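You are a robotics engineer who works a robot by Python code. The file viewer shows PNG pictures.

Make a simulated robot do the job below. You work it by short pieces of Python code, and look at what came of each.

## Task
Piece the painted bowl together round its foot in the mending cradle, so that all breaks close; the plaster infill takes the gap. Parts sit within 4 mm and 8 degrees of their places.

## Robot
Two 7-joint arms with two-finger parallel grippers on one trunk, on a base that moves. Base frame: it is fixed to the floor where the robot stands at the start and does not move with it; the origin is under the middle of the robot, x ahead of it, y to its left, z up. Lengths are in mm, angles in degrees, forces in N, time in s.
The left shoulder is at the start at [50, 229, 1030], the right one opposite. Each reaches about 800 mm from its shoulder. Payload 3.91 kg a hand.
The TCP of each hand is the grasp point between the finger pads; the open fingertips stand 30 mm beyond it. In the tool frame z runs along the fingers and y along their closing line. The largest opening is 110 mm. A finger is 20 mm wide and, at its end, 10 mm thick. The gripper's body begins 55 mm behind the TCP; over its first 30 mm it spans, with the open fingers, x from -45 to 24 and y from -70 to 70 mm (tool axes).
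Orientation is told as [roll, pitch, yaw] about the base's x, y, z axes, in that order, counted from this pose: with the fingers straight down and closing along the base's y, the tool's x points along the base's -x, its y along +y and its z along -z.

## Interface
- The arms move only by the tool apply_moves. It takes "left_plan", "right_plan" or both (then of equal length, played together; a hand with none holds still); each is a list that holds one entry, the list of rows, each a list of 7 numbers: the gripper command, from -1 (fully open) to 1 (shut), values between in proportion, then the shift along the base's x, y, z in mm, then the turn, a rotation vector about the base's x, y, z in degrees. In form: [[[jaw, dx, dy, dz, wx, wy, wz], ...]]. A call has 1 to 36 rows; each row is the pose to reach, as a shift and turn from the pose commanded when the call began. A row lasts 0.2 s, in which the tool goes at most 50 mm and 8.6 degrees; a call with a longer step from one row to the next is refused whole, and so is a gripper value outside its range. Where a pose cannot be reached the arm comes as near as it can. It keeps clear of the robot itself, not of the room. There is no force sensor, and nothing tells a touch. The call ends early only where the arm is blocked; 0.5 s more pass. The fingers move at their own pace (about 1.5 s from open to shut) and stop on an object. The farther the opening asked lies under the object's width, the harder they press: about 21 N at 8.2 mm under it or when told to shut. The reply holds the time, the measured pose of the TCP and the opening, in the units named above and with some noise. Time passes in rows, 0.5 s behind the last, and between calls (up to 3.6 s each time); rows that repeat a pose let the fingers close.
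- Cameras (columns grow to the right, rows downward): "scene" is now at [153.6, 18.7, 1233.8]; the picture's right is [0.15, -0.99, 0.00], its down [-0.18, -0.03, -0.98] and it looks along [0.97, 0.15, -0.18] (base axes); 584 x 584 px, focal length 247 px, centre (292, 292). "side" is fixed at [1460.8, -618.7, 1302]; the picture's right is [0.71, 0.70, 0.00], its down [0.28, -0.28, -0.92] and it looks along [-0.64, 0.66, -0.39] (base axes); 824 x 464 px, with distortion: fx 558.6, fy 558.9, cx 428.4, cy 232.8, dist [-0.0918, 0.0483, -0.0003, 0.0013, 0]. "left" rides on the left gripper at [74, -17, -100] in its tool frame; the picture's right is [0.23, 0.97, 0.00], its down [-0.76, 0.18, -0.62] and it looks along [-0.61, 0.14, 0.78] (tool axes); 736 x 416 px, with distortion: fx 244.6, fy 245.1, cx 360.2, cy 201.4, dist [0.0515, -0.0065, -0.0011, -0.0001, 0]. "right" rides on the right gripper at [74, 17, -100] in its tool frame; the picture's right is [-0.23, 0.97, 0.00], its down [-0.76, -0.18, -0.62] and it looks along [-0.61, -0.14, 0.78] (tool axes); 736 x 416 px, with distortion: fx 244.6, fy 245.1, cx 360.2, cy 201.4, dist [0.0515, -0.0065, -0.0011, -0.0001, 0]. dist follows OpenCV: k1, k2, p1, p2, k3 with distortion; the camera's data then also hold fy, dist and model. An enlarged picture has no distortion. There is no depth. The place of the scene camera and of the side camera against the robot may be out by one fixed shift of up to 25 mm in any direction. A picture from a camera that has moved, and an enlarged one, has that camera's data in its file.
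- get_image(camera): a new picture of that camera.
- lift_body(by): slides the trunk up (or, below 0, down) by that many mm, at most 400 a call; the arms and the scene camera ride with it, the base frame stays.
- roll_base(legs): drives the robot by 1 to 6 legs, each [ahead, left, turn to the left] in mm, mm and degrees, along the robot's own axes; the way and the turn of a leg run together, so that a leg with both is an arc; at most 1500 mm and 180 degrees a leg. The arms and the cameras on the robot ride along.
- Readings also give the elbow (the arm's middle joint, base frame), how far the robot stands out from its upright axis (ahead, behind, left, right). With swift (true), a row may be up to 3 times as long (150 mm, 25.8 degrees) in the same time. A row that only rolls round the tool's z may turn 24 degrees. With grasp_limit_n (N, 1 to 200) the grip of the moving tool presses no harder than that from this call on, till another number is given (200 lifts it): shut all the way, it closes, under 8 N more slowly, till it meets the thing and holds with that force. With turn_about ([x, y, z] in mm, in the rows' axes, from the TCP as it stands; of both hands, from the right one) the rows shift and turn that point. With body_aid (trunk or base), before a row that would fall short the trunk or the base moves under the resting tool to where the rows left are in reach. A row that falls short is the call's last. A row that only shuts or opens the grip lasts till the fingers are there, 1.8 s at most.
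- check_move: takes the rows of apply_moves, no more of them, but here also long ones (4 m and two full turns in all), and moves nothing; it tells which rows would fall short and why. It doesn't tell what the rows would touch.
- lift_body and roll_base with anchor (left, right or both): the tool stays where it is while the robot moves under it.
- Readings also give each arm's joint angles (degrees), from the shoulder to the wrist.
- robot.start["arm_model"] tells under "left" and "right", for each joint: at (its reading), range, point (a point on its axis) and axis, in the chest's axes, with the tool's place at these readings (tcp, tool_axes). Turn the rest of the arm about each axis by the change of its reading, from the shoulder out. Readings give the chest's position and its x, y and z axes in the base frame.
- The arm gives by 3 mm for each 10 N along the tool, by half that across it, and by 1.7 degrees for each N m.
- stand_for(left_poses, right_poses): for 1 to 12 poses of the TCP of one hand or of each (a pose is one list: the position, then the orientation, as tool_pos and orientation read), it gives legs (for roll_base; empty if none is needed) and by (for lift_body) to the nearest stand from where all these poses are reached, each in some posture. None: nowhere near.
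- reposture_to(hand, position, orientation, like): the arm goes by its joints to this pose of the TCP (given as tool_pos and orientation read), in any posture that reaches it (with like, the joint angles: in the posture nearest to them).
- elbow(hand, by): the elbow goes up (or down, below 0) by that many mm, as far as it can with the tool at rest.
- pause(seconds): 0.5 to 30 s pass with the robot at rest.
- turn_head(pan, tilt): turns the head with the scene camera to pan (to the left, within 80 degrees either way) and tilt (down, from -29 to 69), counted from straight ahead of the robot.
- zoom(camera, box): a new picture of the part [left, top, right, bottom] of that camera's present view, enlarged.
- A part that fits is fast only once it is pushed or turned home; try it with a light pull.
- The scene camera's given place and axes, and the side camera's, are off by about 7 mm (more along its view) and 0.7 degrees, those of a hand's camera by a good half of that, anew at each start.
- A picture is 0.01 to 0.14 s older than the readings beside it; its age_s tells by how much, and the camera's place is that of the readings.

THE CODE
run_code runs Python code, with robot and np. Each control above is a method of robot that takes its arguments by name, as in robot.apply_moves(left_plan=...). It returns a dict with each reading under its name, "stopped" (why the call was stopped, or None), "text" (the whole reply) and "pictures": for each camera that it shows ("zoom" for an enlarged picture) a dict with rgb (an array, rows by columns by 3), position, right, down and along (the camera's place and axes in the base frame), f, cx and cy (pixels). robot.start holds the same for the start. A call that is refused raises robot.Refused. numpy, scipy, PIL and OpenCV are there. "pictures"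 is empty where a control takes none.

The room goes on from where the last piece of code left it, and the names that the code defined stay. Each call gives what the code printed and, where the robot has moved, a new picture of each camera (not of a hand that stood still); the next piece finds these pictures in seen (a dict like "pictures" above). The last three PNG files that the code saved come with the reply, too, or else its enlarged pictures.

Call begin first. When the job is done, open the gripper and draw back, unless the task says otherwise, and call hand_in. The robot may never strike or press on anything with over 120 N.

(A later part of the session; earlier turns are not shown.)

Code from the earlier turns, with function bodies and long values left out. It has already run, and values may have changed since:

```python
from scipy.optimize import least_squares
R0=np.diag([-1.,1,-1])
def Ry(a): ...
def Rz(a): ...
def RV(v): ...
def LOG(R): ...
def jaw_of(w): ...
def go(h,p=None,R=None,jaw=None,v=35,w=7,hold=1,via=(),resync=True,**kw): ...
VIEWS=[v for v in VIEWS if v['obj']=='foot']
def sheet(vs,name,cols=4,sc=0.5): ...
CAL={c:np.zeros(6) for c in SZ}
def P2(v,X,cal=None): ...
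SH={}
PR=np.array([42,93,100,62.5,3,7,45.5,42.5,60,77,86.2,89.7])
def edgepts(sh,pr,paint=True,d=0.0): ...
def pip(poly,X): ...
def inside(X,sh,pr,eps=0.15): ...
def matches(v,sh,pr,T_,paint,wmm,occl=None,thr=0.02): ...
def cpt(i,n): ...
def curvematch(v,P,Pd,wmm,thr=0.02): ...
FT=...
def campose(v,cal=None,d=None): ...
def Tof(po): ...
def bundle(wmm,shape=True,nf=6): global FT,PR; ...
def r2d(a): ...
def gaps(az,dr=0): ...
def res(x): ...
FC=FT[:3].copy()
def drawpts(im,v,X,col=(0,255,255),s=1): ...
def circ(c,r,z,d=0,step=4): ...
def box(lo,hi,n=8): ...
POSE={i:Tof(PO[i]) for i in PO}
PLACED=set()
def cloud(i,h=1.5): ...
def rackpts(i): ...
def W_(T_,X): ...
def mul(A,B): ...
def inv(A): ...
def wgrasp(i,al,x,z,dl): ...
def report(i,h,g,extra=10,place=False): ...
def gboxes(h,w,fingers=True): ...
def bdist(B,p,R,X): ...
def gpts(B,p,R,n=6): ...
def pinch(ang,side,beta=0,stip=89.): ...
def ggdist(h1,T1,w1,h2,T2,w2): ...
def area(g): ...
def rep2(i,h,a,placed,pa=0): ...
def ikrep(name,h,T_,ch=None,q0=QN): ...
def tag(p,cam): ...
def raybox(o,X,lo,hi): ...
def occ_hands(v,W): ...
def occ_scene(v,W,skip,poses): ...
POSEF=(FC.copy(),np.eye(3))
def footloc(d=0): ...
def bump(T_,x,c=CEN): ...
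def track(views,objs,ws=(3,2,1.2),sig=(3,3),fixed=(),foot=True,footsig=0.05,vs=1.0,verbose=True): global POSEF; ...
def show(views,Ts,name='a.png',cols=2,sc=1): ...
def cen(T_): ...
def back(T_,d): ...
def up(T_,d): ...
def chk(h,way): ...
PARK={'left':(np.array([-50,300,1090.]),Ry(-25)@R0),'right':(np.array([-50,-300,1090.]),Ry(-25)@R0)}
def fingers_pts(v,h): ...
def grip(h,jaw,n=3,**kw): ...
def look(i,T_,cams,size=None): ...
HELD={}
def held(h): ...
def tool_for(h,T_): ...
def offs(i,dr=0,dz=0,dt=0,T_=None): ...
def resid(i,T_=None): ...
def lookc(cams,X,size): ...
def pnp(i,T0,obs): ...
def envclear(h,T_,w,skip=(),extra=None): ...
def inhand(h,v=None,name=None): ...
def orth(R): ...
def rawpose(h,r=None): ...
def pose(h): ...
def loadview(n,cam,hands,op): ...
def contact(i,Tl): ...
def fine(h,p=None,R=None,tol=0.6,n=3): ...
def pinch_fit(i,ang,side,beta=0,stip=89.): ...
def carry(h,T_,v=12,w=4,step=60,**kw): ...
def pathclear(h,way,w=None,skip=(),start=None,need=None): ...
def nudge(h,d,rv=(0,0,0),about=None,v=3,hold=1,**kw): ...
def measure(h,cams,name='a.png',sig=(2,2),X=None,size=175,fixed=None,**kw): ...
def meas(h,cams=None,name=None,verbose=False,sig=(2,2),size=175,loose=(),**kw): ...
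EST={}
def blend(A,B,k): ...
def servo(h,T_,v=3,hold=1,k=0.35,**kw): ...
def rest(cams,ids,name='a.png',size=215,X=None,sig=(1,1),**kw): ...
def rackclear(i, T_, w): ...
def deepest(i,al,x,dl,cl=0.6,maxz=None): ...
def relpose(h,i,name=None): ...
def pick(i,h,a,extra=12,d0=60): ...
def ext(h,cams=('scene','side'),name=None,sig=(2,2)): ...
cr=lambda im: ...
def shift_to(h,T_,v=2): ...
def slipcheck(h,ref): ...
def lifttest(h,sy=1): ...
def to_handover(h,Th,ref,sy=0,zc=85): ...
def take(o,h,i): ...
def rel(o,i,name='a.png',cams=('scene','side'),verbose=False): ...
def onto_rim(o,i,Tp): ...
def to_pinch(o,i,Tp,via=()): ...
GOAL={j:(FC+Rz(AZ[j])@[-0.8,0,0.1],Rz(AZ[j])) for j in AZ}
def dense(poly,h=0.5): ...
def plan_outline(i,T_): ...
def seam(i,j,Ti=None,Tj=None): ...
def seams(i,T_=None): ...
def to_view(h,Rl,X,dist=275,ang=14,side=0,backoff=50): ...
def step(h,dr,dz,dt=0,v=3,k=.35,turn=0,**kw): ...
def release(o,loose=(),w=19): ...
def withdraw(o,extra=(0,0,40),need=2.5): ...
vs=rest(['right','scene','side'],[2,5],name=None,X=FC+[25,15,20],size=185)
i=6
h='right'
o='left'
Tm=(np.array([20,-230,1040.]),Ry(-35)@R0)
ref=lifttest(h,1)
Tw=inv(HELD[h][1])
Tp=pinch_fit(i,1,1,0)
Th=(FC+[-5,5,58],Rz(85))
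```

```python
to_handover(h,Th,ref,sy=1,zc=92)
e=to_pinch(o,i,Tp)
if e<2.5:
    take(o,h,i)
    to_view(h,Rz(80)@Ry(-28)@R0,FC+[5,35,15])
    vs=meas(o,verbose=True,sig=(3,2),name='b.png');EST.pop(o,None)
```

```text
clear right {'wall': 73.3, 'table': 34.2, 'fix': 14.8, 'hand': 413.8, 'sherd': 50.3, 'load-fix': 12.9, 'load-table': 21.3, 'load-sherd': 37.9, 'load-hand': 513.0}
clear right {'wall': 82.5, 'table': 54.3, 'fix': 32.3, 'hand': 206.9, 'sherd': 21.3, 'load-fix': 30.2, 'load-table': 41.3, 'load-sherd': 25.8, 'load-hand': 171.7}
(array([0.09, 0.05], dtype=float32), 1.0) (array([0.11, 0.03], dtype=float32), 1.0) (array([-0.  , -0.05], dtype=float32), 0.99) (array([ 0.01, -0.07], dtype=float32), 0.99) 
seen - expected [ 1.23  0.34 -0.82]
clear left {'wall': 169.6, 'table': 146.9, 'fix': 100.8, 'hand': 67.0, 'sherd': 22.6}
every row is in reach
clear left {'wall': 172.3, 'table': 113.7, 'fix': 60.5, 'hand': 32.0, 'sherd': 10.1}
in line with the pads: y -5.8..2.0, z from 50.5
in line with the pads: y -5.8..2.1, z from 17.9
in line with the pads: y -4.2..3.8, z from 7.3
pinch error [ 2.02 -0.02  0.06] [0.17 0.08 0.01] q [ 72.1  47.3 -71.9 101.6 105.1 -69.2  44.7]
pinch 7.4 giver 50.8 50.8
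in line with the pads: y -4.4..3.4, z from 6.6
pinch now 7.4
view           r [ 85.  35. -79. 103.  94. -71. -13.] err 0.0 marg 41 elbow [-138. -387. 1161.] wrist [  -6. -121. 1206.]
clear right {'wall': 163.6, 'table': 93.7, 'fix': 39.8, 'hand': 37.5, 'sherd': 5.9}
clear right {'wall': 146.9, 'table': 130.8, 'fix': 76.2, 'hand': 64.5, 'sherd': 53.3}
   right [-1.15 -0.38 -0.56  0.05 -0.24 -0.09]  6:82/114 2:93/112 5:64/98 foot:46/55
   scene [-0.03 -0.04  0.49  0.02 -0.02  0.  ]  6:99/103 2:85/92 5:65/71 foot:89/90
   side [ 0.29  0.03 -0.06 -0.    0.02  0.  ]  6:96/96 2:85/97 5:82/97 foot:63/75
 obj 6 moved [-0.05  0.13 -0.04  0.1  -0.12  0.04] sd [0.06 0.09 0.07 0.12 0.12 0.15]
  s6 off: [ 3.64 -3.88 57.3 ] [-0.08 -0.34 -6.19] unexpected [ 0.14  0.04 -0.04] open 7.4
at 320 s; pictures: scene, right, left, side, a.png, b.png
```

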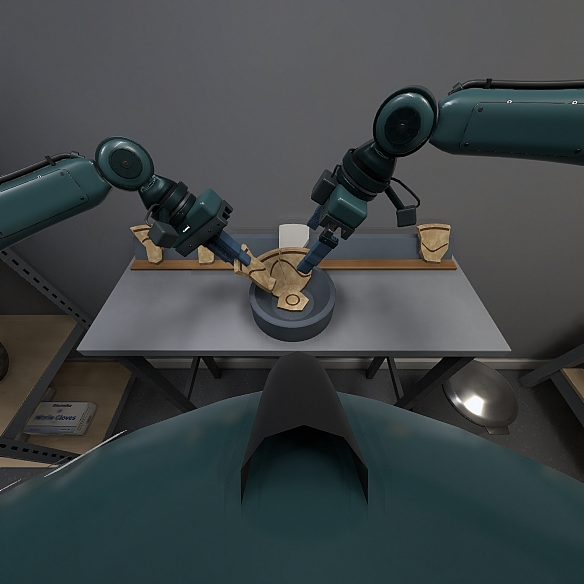

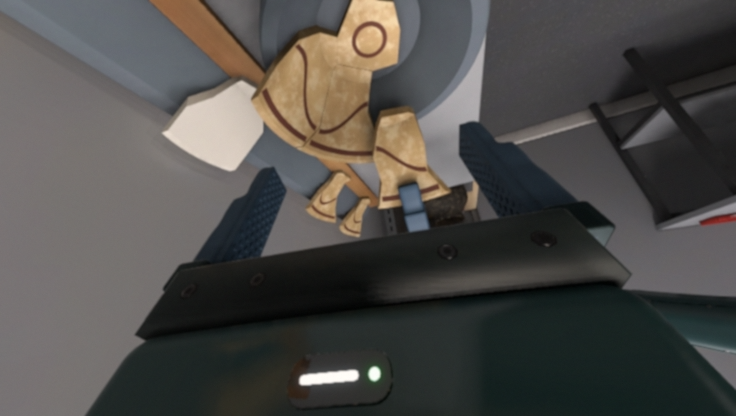

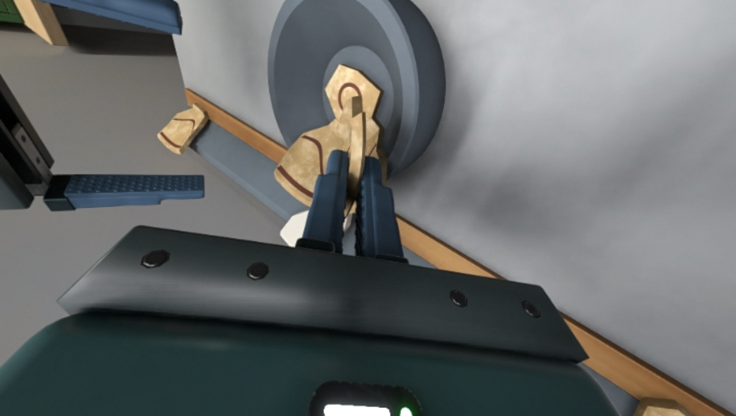

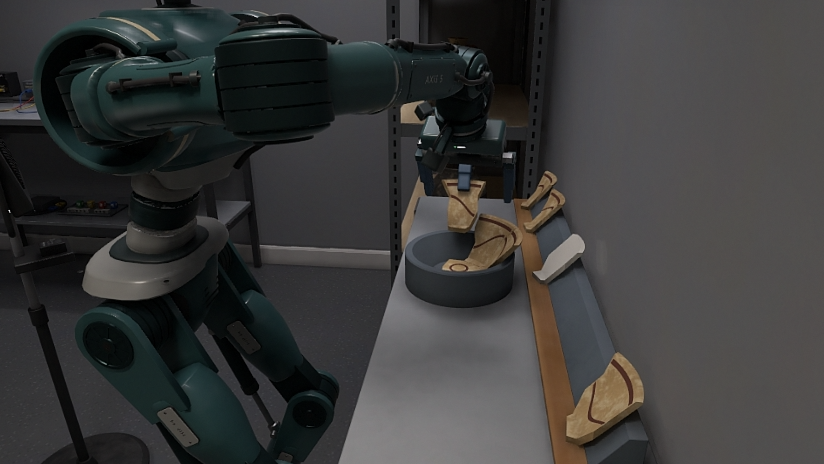

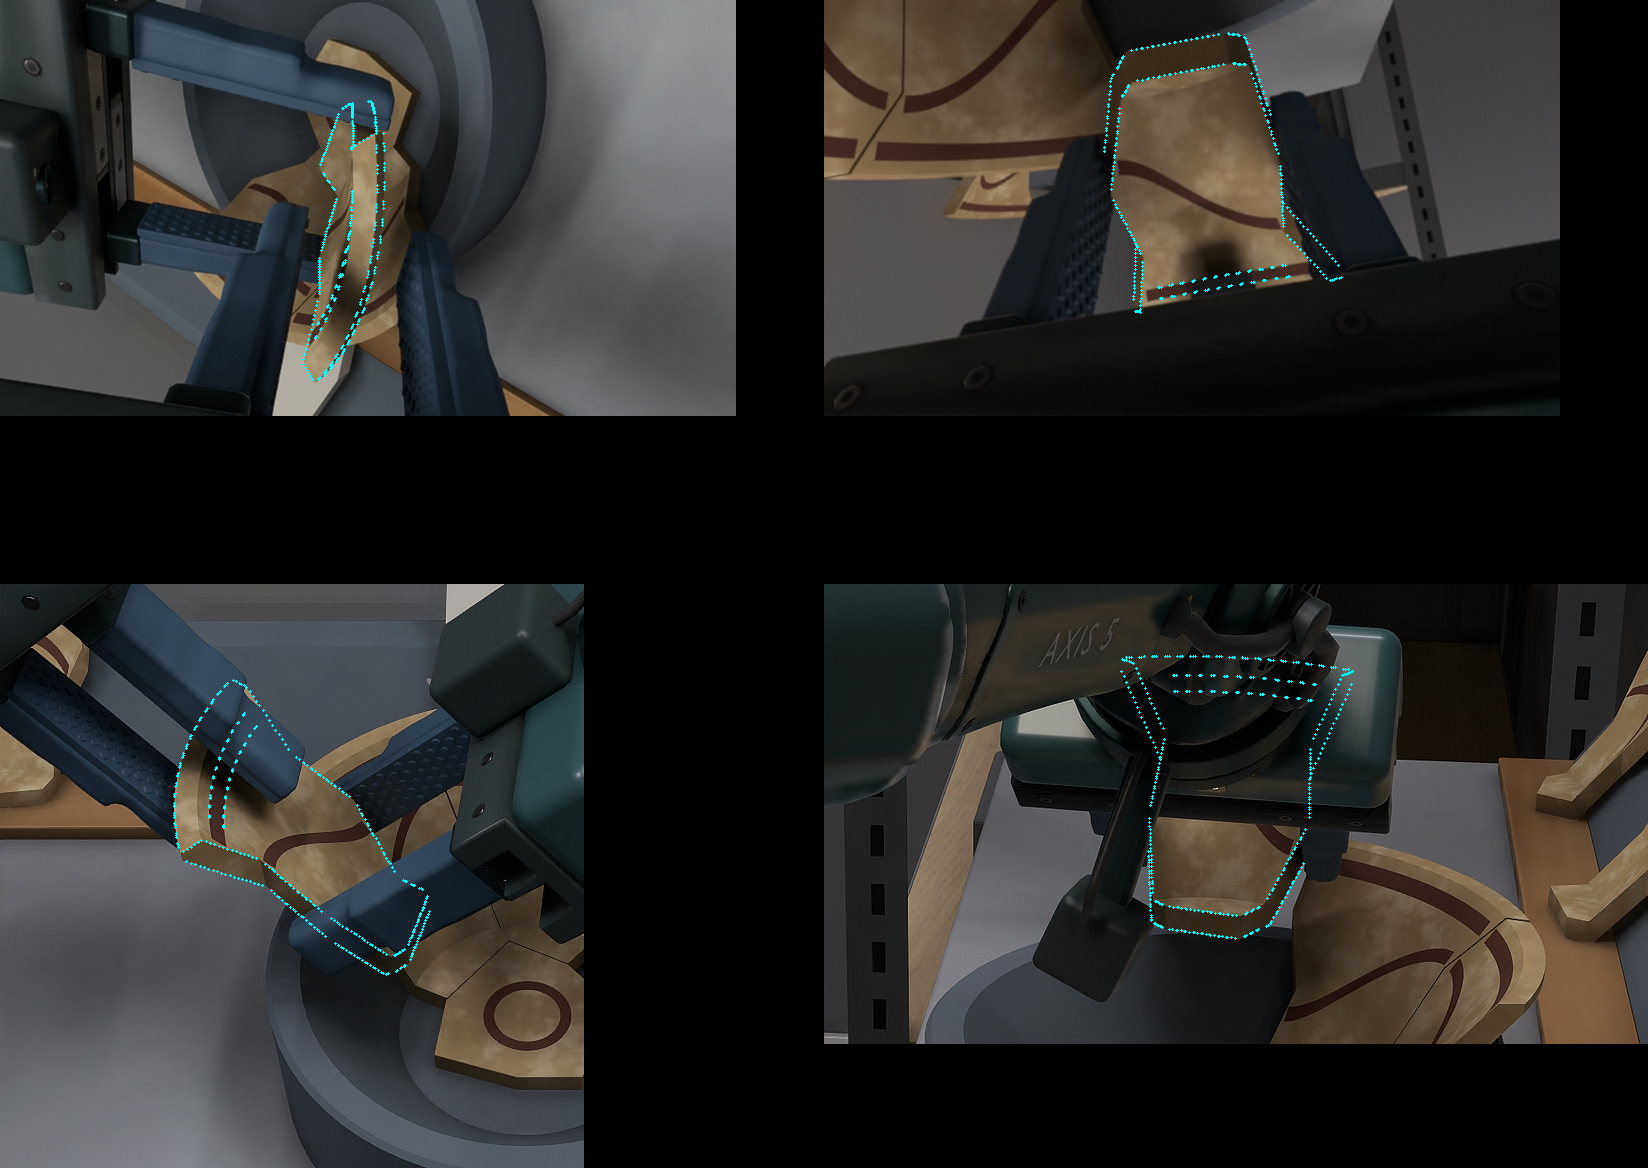

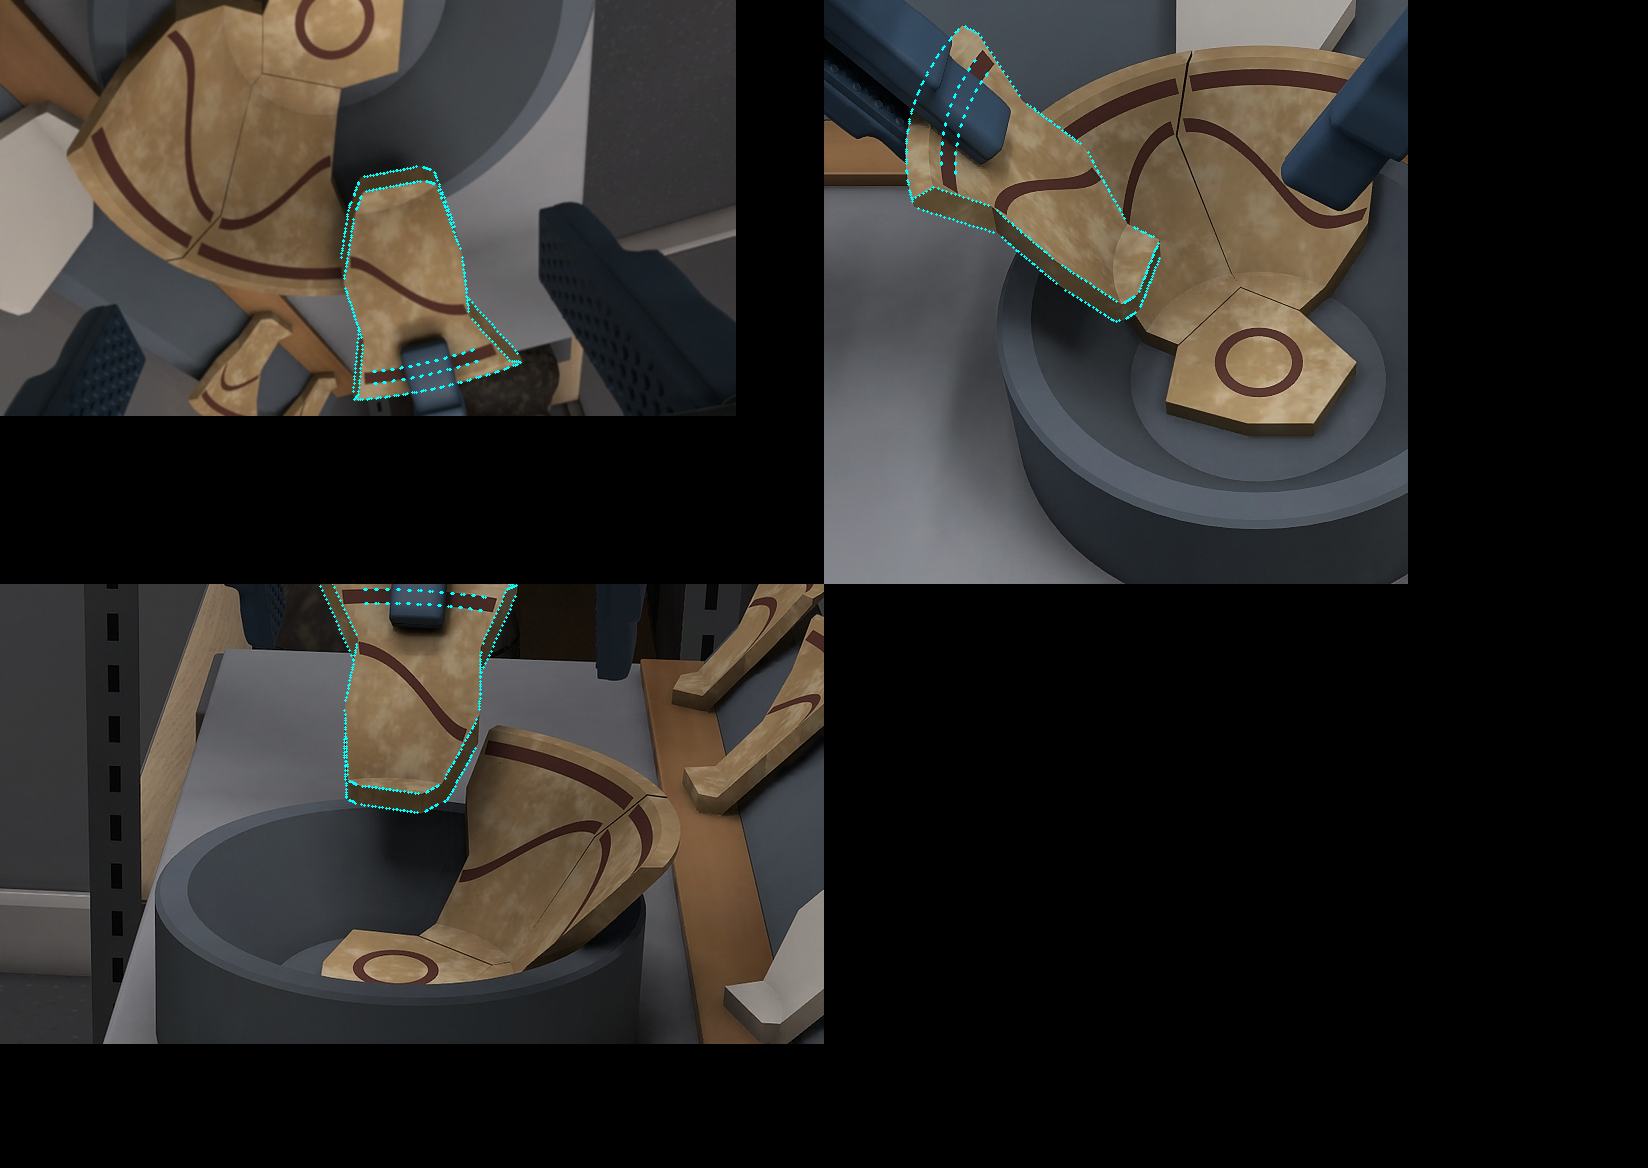

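```python
pathclear(o,[tool_for(o,offs(i,5,40,5)),tool_for(o,offs(i,4,18,4))],need=2)
step(o,5,40,5,v=6,k=.7,hold=2);step(o,4,18,4,v=5,k=.5,hold=2);step(o,3,9,3.2,hold=2,k=.5)
step(o,1.8,4.5,2.2,hold=2,k=.5);step(o,0.9,2.0,1.0,hold=2,loose=[5]);vs=step(o,0.2,0.6,0.0,hold=2,loose=[5],name='a.png')
```

```text
clear left {'wall': 186.2, 'table': 81.3, 'fix': 27.0, 'hand': 94.2, 'sherd': 27.8, 'load-fix': 7.3, 'load-table': 34.1, 'load-sherd': 4.6, 'load-hand': 99.5}
  s6 off: [ 4.82  5.99 41.88] [-0.11 -0.    0.02] unexpected [-0.18  0.99  1.88] open 7.4
        gap to 5 [8.24 8.4  6.5  8.71]
  s6 off: [ 3.85  4.26 17.2 ] [-0.19  0.02 -0.11] unexpected [-0.15  0.26 -0.8 ] open 7.4
        gap to 5 [6.26 6.42 4.88 6.69]
  s6 off: [2.69 3.02 8.12] [-0.11  0.04 -0.17] unexpected [-0.31 -0.18 -0.88] open 7.4
        gap to 5 [4.67 4.74 3.74 4.97]
  s6 off: [1.42 1.85 4.5 ] [ 0.37 -0.   -0.24] unexpected [-0.38 -0.35  0.  ] open 7.4
        gap to 5 [3.29 3.16 2.66 3.09]
   sherd 5 moved [-0.15 -0.03  0.02] now [ 0.4  -0.3  -0.32] [0.14 0.54 0.28]
  s6 off: [0.78 1.64 2.86] [ 0.22  0.03 -0.42] unexpected [-0.12  0.64  0.86] open 7.4
        gap to 5 [2.77 2.51 2.33 2.35]
   sherd 5 moved [ 0.12 -0.02 -0.22] now [ 0.47 -0.4  -0.55] [0.43 1.   0.29]
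  s6 off: [-0.9   0.19  0.65] [-0.24 -0.09  0.15] unexpected [-1.1   0.19  0.05] open 7.4
        gap to 5 [0.19 0.22 1.16 0.91]
at 327 s; pictures: scene, left, side, a.png
```

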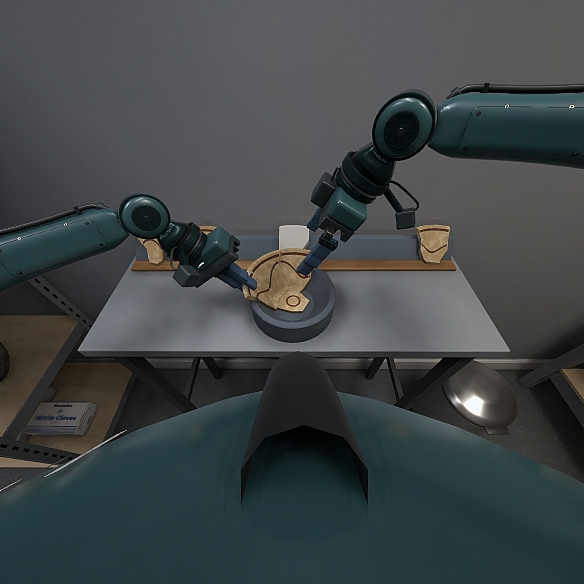

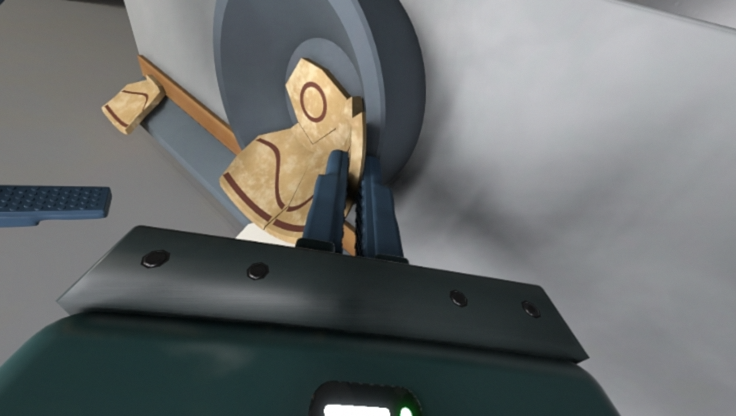

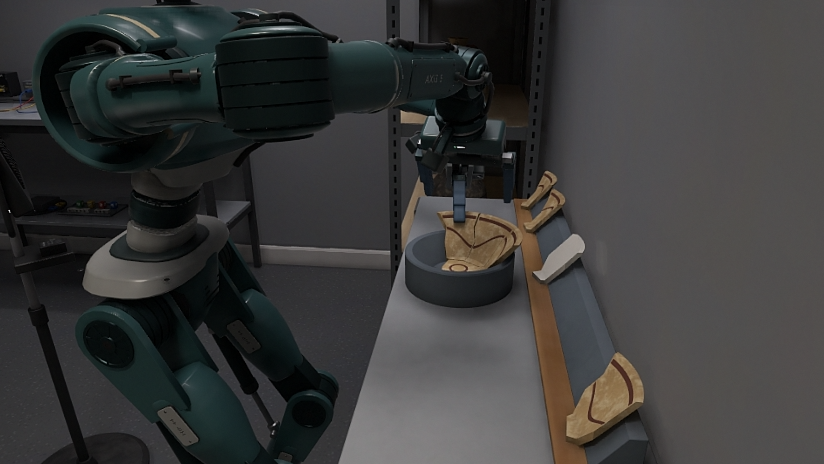

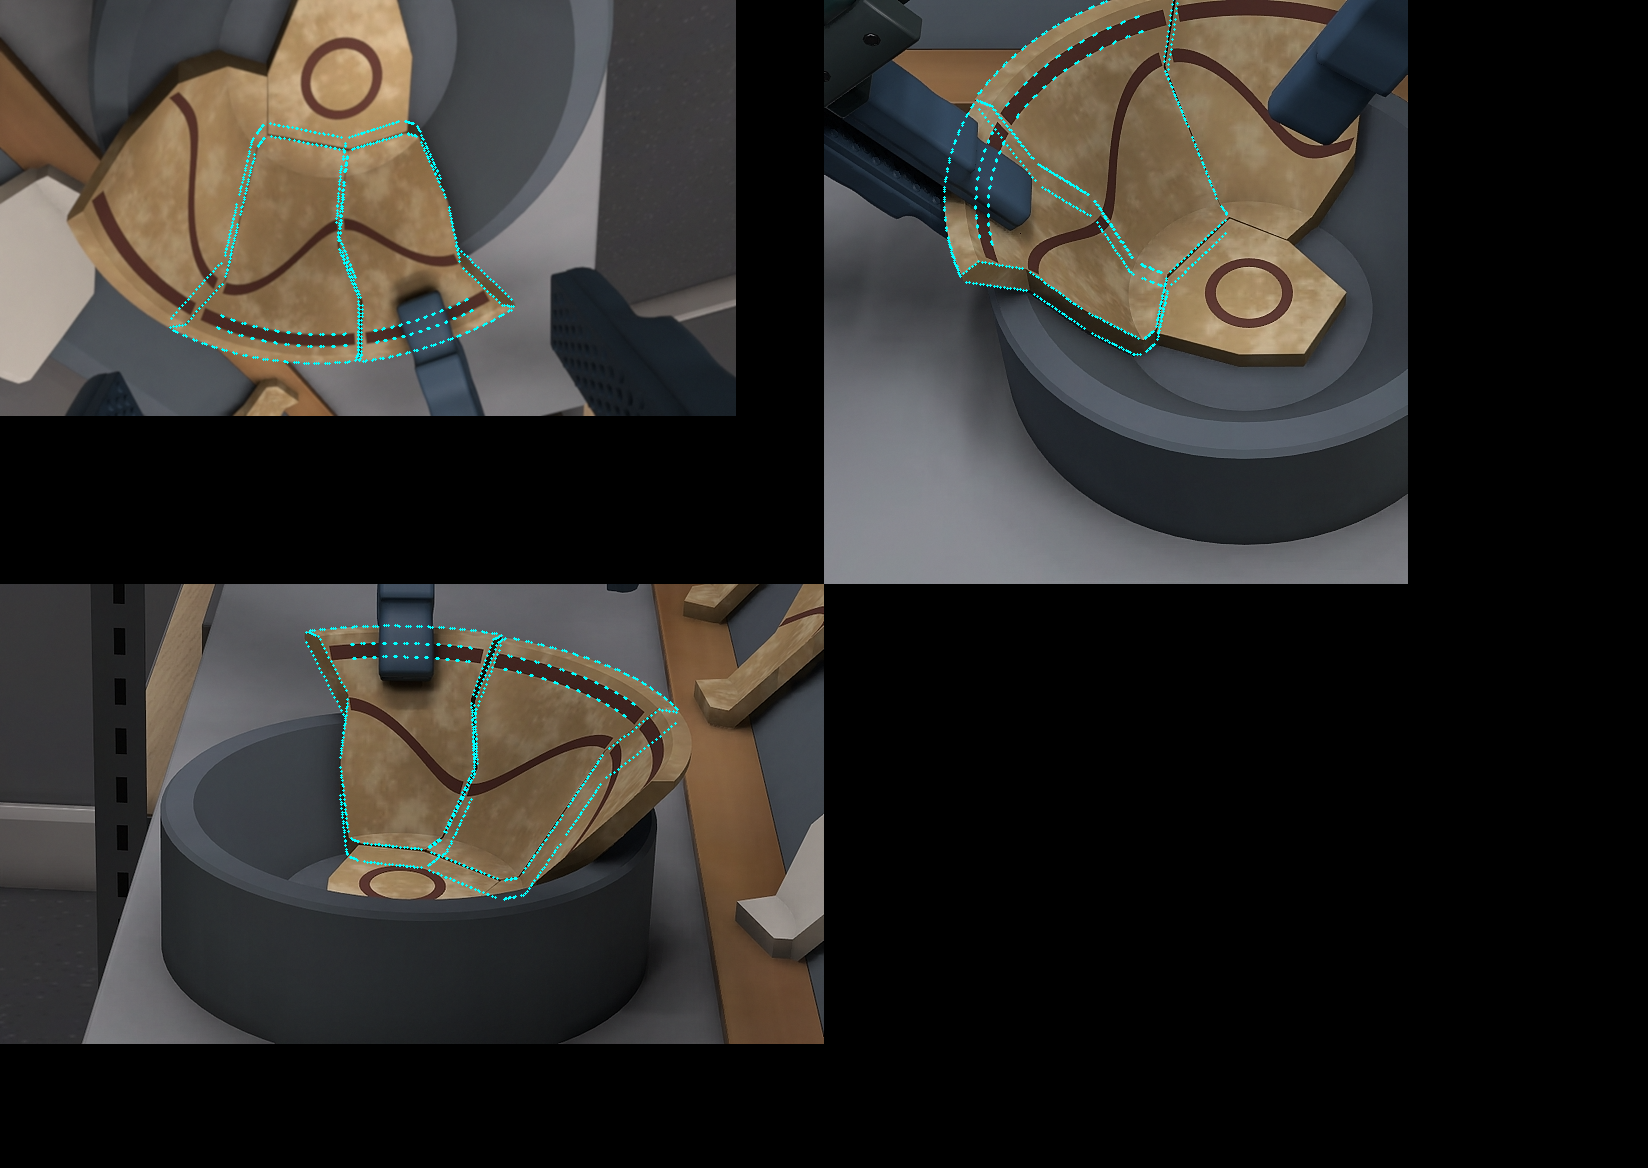

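```python
step(o,0.2,0.0,-1.1,hold=2,loose=[5],footsig=0.5,verbose=True)
def release(o,loose=(),w=22):
    i=HELD[o][0];grip(o,jaw_of(w),n=4);meas(o,loose=loose);print('      ',seams(i));HELD.pop(o);EST.pop(o,None);PLACED.add(i)
release(o,loose=[5]);withdraw(o,(-20,30,40))
vs=rest(['right','scene','side'],[2,5,6],name=None,X=FC+[15,25,20],size=195,footsig=0.5);print(seam(2,5),seam(5,6));sheet(vs,'a.png',2,1)
```

```text
right [-1.35 -0.5  -0.6   0.   -0.2  -0.07]  6:60/86 5:84/100 2:99/127 foot:77/82
   scene [-0.2  -0.1   0.45  0.01 -0.02  0.01]  6:89/93 5:82/88 2:54/62 foot:88/90
   side [ 0.28  0.02 -0.05 -0.    0.02  0.  ]  6:78/87 5:80/97 2:80/99 foot:66/72
 obj 6 moved [-0.62 -0.42 -0.02 -0.11 -0.44 -0.28] sd [0.08 0.1  0.08 0.13 0.12 0.16]
 obj 5 moved [-0.12 -0.24 -0.13 -0.09 -0.11 -0.09] sd [0.08 0.09 0.08 0.14 0.18 0.15]
 foot moved [-0.62 -1.05  0.54] [0.07 0.08 0.27]
   sherd 5 moved [-0.12 -0.24 -0.13] now [ 0.22 -0.49 -0.68] [0.29 0.99 0.2 ]
  s6 off: [-0.2  -0.47 -0.02] [-0.44  0.12 -0.28] unexpected [-0.4   0.63 -0.02] open 7.4
        gap to 5 [0.01 0.16 0.38 0.64]
   sherd 5 moved [0.24 0.16 0.07] now [ 0.5  -0.54 -0.61] [0.45 1.03 0.08]
  s6 off: [-0.09 -0.67 -0.3 ] [-0.24  1.07 -0.84] unexpected [ 0.11 -0.2  -0.28] open 22.4
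        gap to 5 [-0.04 -0.05  0.52  0.62]
clear left {'wall': 186.2, 'table': 65.1, 'fix': 17.7, 'hand': 94.2, 'sherd': 6.2}
   right [-1.03 -0.41 -0.17  0.   -0.13 -0.08]  2:91/127 5:75/100 6:58/105 foot:69/83
   scene [-0.54  0.06  0.24  0.01 -0.04  0.  ]  2:87/93 5:87/99 6:116/125 foot:86/90
   side [ 0.13 -0.12  0.    0.01  0.01  0.  ]  2:81/96 5:77/97 6:94/105 foot:62/72
 obj 2 moved [-0.28  0.64  0.03 -0.12  0.08  0.08] sd [0.25 0.27 0.1  0.11 0.13 0.12]
 obj 5 moved [-0.5   0.43 -0.05 -0.15 -0.09  0.05] sd [0.25 0.28 0.1  0.14 0.18 0.14]
 obj 6 moved [-0.6   0.46 -0.03 -0.11  0.1   0.18] sd [0.25 0.27 0.09 0.12 0.12 0.15]
 foot moved [-0.92 -0.43  0.61] [0.24 0.27 0.28]
s2 at rest [-0.15  0.41 -0.35] [-0.05  0.21 -0.49]
s5 at rest [ 0.45  0.12 -0.66] [0.28 1.08 0.12]
s6 at rest [ 0.39 -0.08 -0.33] [-0.13  1.18 -0.66]
[-0.25 -0.02  0.26  0.91] [0.12 0.11 0.57 0.72]
at 332 s; pictures: scene, left, side, a.png
```

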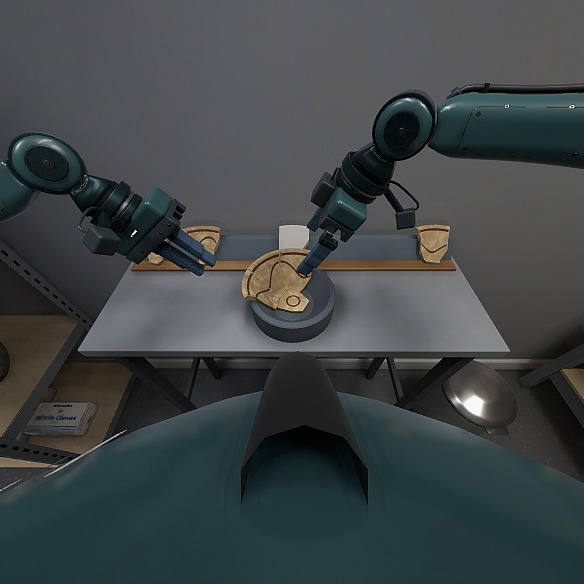

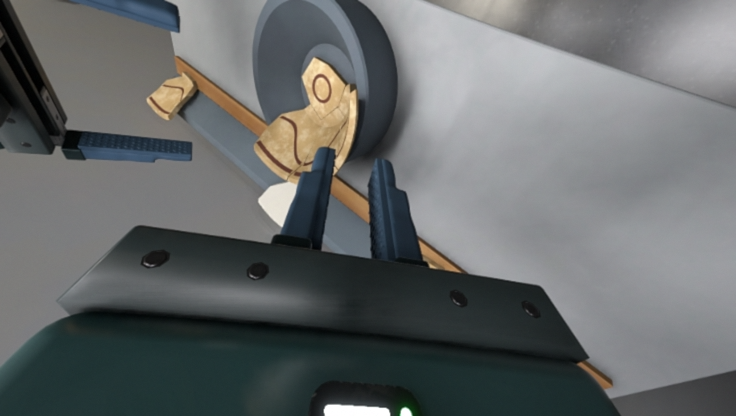

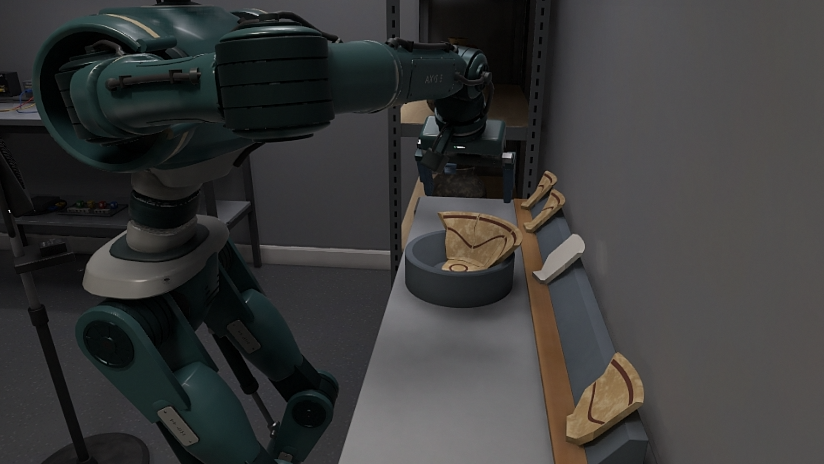

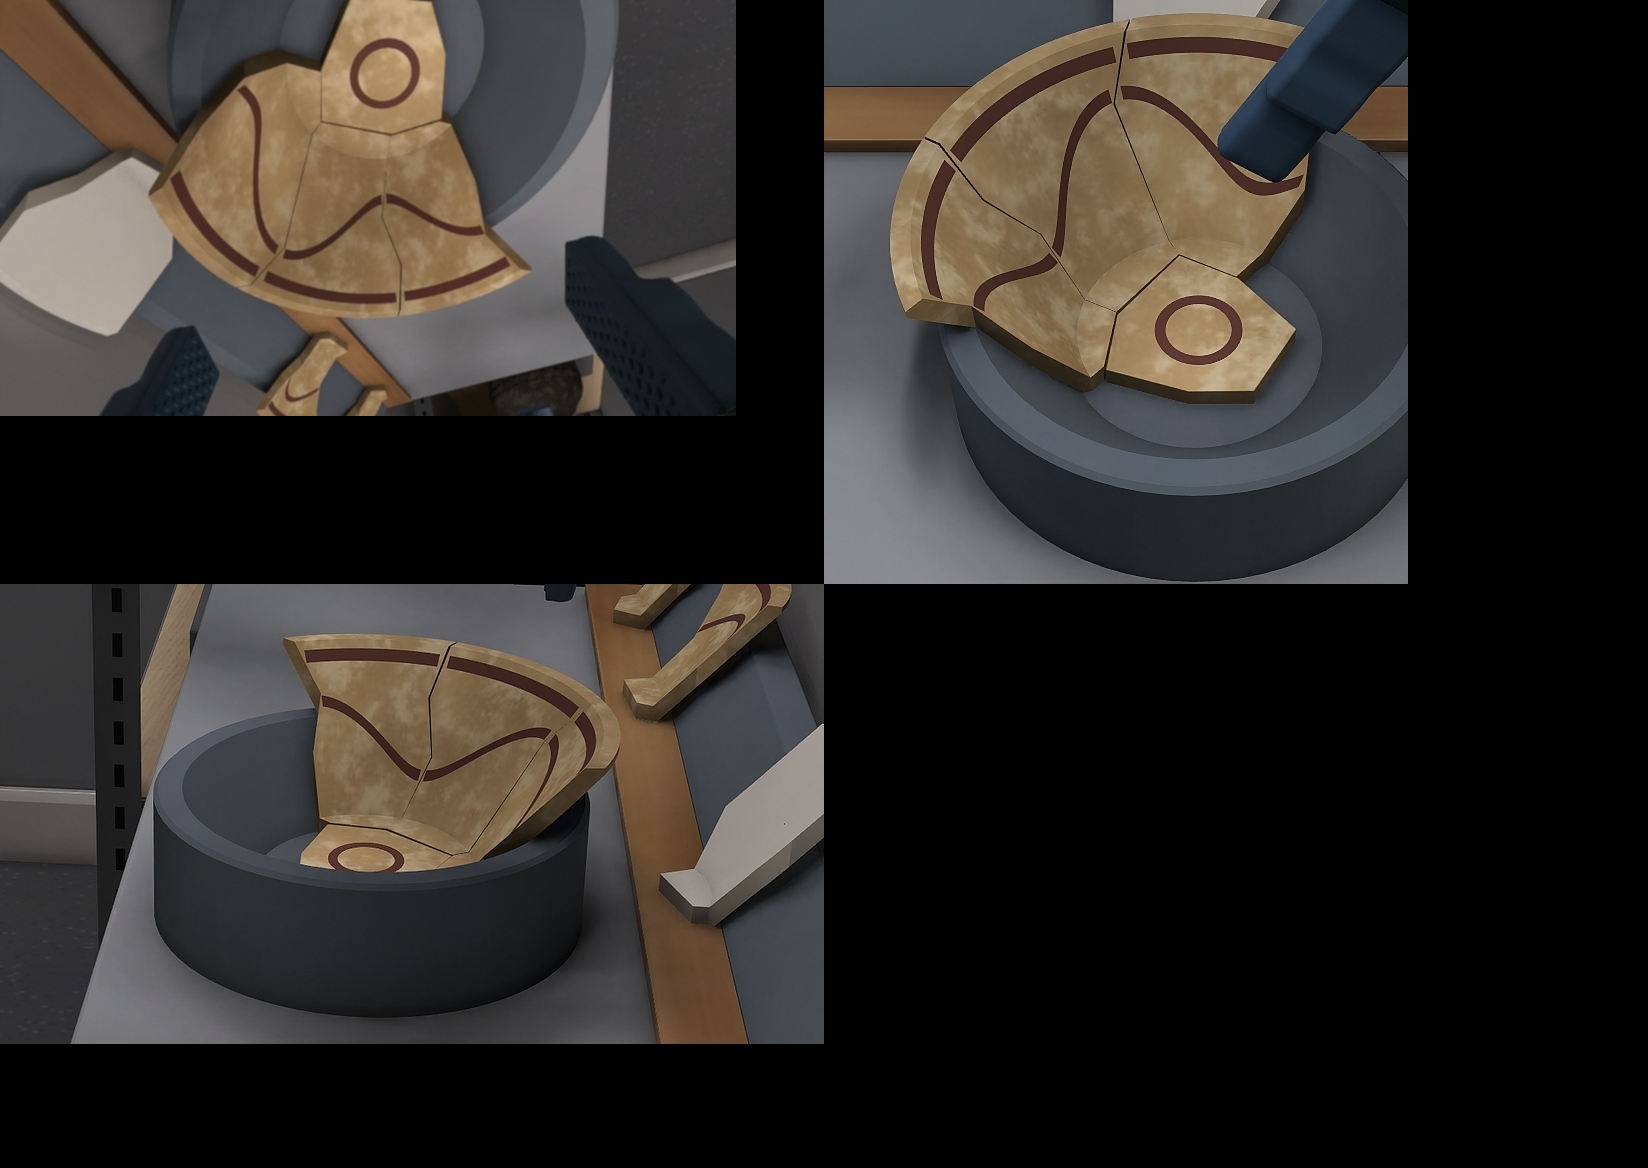

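```python
CR=np.array([FC[0],FC[1],47.3,865.0,77.6,904.6,87.8,90.0,902.4,849.])
def crpts(c,d=0):
    P=[circ(c,c[2],c[3],d,6),circ(c,c[4],c[5],d,6),circ(c,c[7],c[8],d,6),circ(c,c[7],c[9],d,6)];return np.vstack(P)
def crvis(v,c):
    t,_=campose(v);P=crpts(c);n=60;rad=np.c_[P[:,:2]-c[:2],0*P[:,0]];rad/=np.linalg.norm(rad,axis=1,keepdims=True);d=t-P;d/=np.linalg.norm(d,axis=1,keepdims=True)
    f=(rad*d).sum(1);ok=np.ones(len(P),bool);ok[2*n:]=f[2*n:]>0.25
    # floor circle hidden by the near rim
    u=(c[5]-P[:n,2])/d[:n,2];ok[:n]=np.linalg.norm((P[:n]+d[:n]*u[:,None])[:,:2]-c[:2],axis=1)<c[4]-3
    return ok
cv_=[v for v in VIEWS if v['obj']=='foot']
for w in(2,1.2,1.0):
    Ms=[]
    for v in cv_:
        m=curvematch(v,crpts(CR),crpts(CR,.5),w,thr=0.012);ok=crvis(v,CR)[m['idx']];Ms.append({a:b[ok] for a,b in m.items()})
    f=lambda c:np.concatenate([((P2(v,crpts(c)[m['idx']])-m['tgt'])*m['nr']).sum(1)/m['sc'] for v,m in zip(cv_,Ms)]+[(c-CR)*0.05])
    s=least_squares(f,CR,loss='cauchy',f_scale=0.25);CR=s.x;print(CR,np.median(np.abs(s.fun)),len(s.fun))
sheet([drawpts(v['rgb'].copy(),v,crpts(CR)[crvis(v,CR)]) for v in(cv_[0],cv_[-2],cv_[-1],cv_[12])],'a.png',2,1)
```

```text
[  0.33   5.16  46.62 864.71  77.83 905.44  87.8   89.88 903.42 848.99] 0.07127357279008677 1252
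[  0.33   5.16  46.62 864.71  77.83 905.43  87.8   89.88 903.42 848.98] 0.07231405094133314 1267
[  0.33   5.15  46.62 864.71  77.83 905.43  87.8   89.88 903.41 848.98] 0.07159921064110403 1271
at 332 s; pictures: a.png
```

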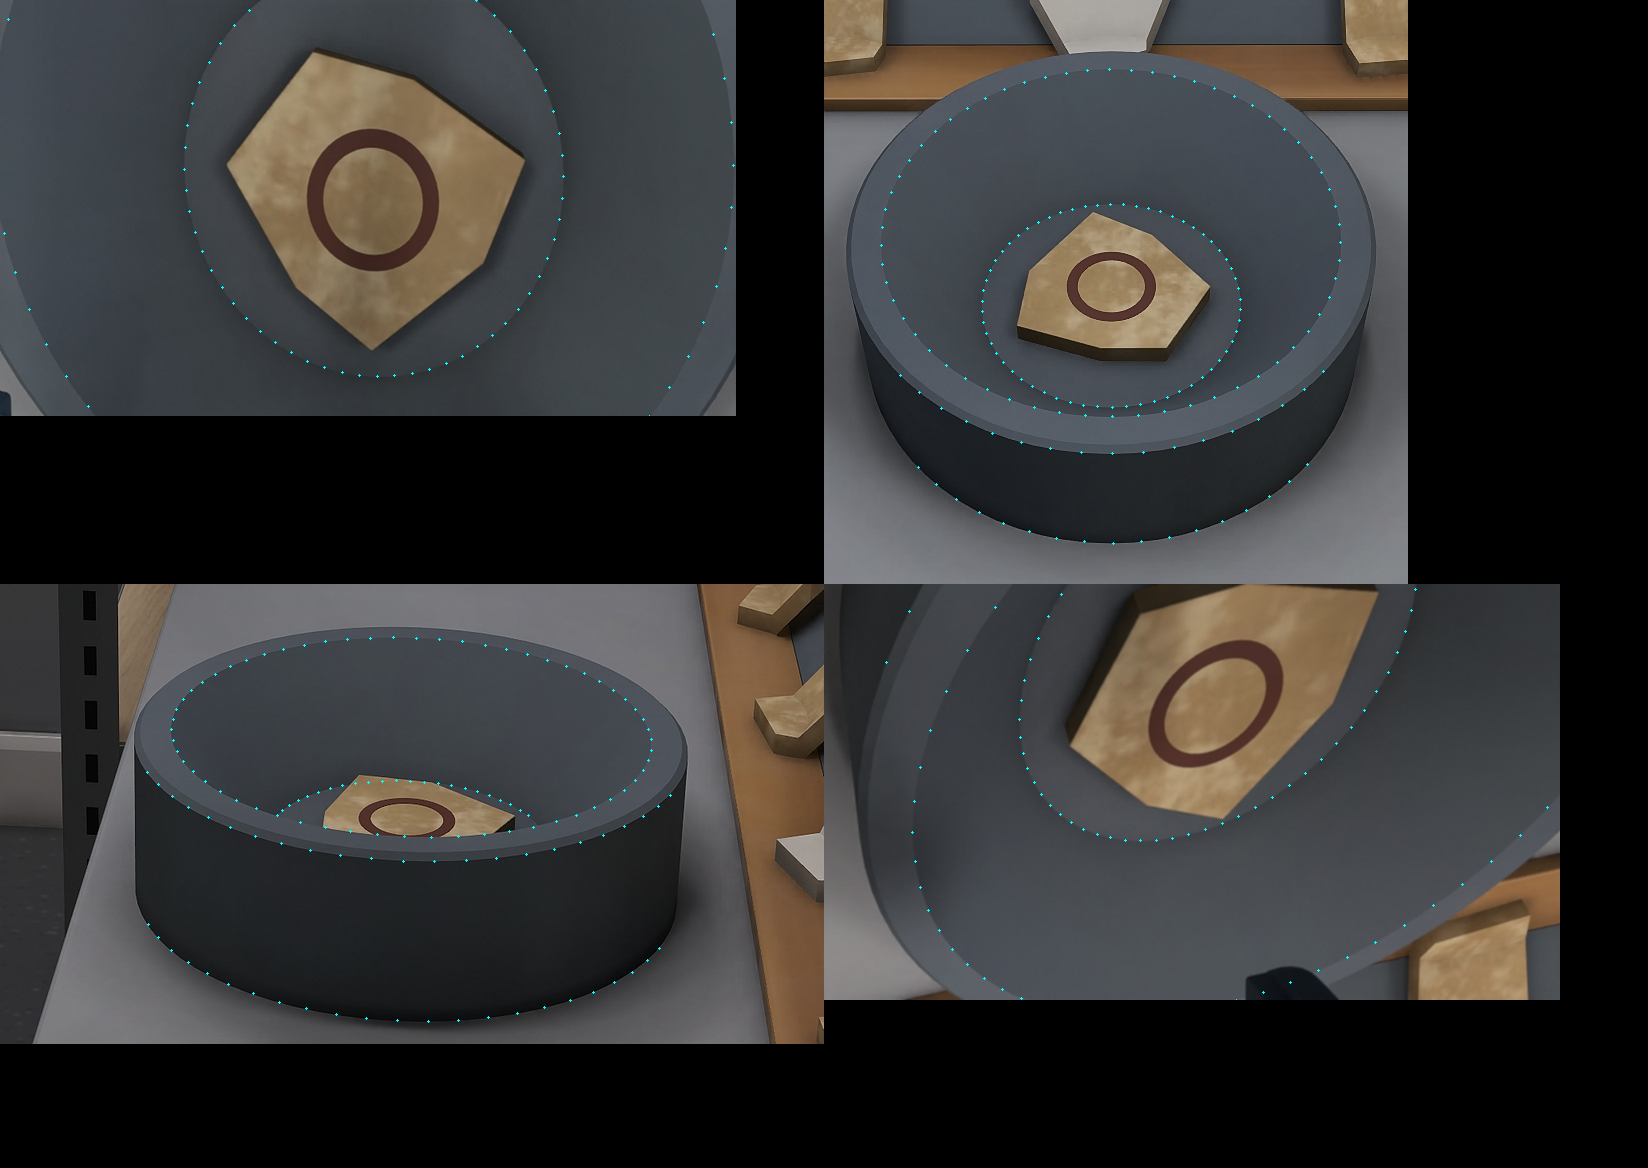

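```python
def occ_scene(v,W,skip,poses):
    t,_=campose(v);d=t-W;d/=np.linalg.norm(d,axis=1,keepdims=True)
    st=np.r_[np.arange(0.5,10,0.7),np.arange(10,240,2.5)];X=(W[:,None]+d[:,None]*st[None,:,None]).reshape(-1,3)
    r=np.hypot(X[:,0]-FC[0],X[:,1]-FC[1]);o=(r<90.5)&(X[:,2]<905.8)&(X[:,2]<864.0+np.maximum(r-47.3,0)*1.3)&(skip!='cradle')
    if skip!='foot':
        m=(r<41)&(X[:,2]<FC[2]-.1)
        if m.any(): o[m]|=pip(FT[3:17].reshape(7,2)*(1.03 if skip=='cradle' else 1),((X[m]-POSEF[0])@POSEF[1])[:,:2])
    for j,(p,R) in poses.items():
        if j==skip: continue
        m=np.linalg.norm(X-(p+R@[68,0,28]),axis=1)<75
        if m.any(): o[m]|=inside((X[m]-p)@R,SH[j],PR,-1.5 if skip=='cradle' else 0.0)
    return o.reshape(len(W),-1).any(1)
def track(views,objs,ws=(3,2,1.2),sig=(3,3),fixed=(),foot=True,footsig=0.7,vs=1.0,verbose=True):
    global POSEF
    ids=list(objs);T0=dict(objs);nv=len(views);x=np.zeros(6*len(ids)+6*nv+3);F0=POSEF
    sg=lambda i:sig[i] if isinstance(sig,dict) else sig
    pri=np.concatenate([np.repeat(sg(i),3) for i in ids]+[vs*np.repeat((.9,.14) if v['cam'] in('left','right') else(.5,.04) if v['cam']=='scene' else(.15,.01),3) for v in views]+[[footsig,footsig,footsig*2]])
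    def state(x):
        Ts={i:bump(T0[i],x[6*k:6*k+6]) for k,i in enumerate(ids)}
        return Ts,(F0[0]+[x[-3],x[-2],0],Rz(x[-1])@F0[1])
    LP={i:edgepts(SH[i],PR,i!=4)[0] for i in list(ids)+list(fixed)};LP['foot']=footloc();LP['cradle']=crpts(CR);o=6*len(ids)
    for w in ws:
        Ts,TF=state(x);allp=dict(POSE);allp.update(Ts);Ms=[]
        for k,v in enumerate(views):
            v['d']=x[o+6*k:o+6*k+6].copy();Ms.append([]);t,Rc=campose(v)
            for i in list(ids)+list(fixed):
                if (W_(allp[i],LP[i])-t).dot(Rc[:,2]).min()<15: continue
                m=matches(v,SH[i],PR,allp[i],i!=4,w if(i in ids and np.max(sg(i))>1) else min(w,1.8),lambda v,W:occ_hands(v,W)|occ_scene(v,W,i,allp))
                if m is not None: Ms[-1].append((i,m))
            if foot:
                for nm,Wf,Wd in(('foot',W_(TF,LP['foot']),W_(TF,footloc(.02))),('cradle',LP['cradle'],crpts(CR,.5))):
                    if ((Wf-t)@Rc[:,2]).min()<15: continue
                    m=curvematch(v,Wf,Wd,min(w,1.8),thr=0.02 if nm=='foot' else 0.012)
                    if m is None: continue
                    ok=~(occ_hands(v,Wf)|occ_scene(v,Wf,nm,allp))
                    if nm=='cradle': ok&=crvis(v,CR)
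                    ok=ok[m['idx']]
                    if ok.any(): Ms[-1].append((nm,{a:b[ok] for a,b in m.items()}))
        def errs(x):
            Ts,TF=state(x);Wd={i:LP[i] if i=='cradle' else W_(Ts[i] if i in Ts else TF if i=='foot' else POSE[i],LP[i]) for i in LP};out=[]
            for k,v in enumerate(views):
                c=CAL[v['cam']]+x[o+6*k:o+6*k+6];t=v['t']+v['R']@c[:3];R=v['R']@RV(c[3:])
                for i,m in Ms[k]:
                    q=(Wd[i][m['idx']]-t)@R;uv=q[:,:2]/q[:,2:]*v['f']+[v['cx']-.5,v['cy']-.5]
                    out.append(((uv-m['tgt'])*m['nr']).sum(1)/m['sc'])
            return out
        wt=np.concatenate([m['w'] for M in Ms for i,m in M])
        for it in range(5):
            e=np.concatenate(errs(x));J=np.stack([(np.concatenate(errs(x+1e-3*np.eye(len(x))[j]))-e)/1e-3 for j in range(len(x))],1) if it==0 else J
            c_=max(0.3,w/3/(1+it));ww=wt**2/(1+(e/c_)**2)/0.4**2
            A=J.T@(J*ww[:,None])+np.diag(1/pri**2);x=x-np.linalg.solve(A,J.T@(ww*e)+x/pri**2)
    Ts,TF=state(x);es=errs(x);sd=np.sqrt(np.diag(np.linalg.inv(A)));n=0
    for k,v in enumerate(views):
        v['d']=x[o+6*k:o+6*k+6].copy();s_=''
        for i,m in Ms[k]: s_+=' %s:%d/%d'%(i,(np.abs(es[n])<.35).sum(),len(es[n]));n+=1
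        if verbose: print('  ',v['cam'],v['d'],s_)
    if foot and sd[-3:-1].max()<0.3: POSEF=TF
    if verbose:
        for k,i in enumerate(ids): print(' obj',i,'moved',x[6*k:6*k+6],'sd',sd[6*k:6*k+6])
        if foot: print(' foot at',footoff(),sd[-3:])
    return Ts
def footoff(): return np.r_[(POSEF[0]-FC)[:2],LOG(POSEF[1])[2]].round(2)
vs=rest(['right','scene','side'],[2,5,6],name=None,X=FC+[0,5,15],size=210);print(seam(2,5),seam(5,6))
```

```text
right [-1.49 -0.66 -0.78  0.03 -0.02 -0.12]  2:81/127 5:75/100 6:50/103 foot:50/83 cradle:29/32
   scene [-0.06  0.1  -0.04  0.01 -0.01  0.  ]  2:50/60 5:79/83 6:115/125 foot:85/90 cradle:102/102
   side [ 0.13  0.02 -0.04 -0.    0.01  0.  ]  2:78/94 5:75/94 6:97/105 foot:63/68 cradle:86/89
 obj 2 moved [-0.02 -0.63 -0.06 -0.04 -0.12  0.05] sd [0.08 0.1  0.09 0.13 0.13 0.13]
 obj 5 moved [-0.02 -0.69 -0.03 -0.   -0.08 -0.03] sd [0.09 0.11 0.08 0.14 0.2  0.16]
 obj 6 moved [-0.04 -0.72 -0.   -0.02  0.02 -0.01] sd [0.09 0.09 0.07 0.12 0.12 0.15]
 foot at [-0.98 -1.19  0.74] [0.07 0.08 0.31]
s2 at rest [-0.1  -0.22 -0.41] [-0.07  0.09 -0.44]
s5 at rest [-0.05 -0.35 -0.69] [0.23 1.03 0.09]
s6 at rest [-0.33 -0.02 -0.33] [-0.12  1.2  -0.67]
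[-0.24 -0.04  0.2   0.81] [0.14 0.11 0.59 0.7 ]
at 332 s; pictures: 1156_zoom.png, 1158_zoom.png, 1160_zoom.png
```

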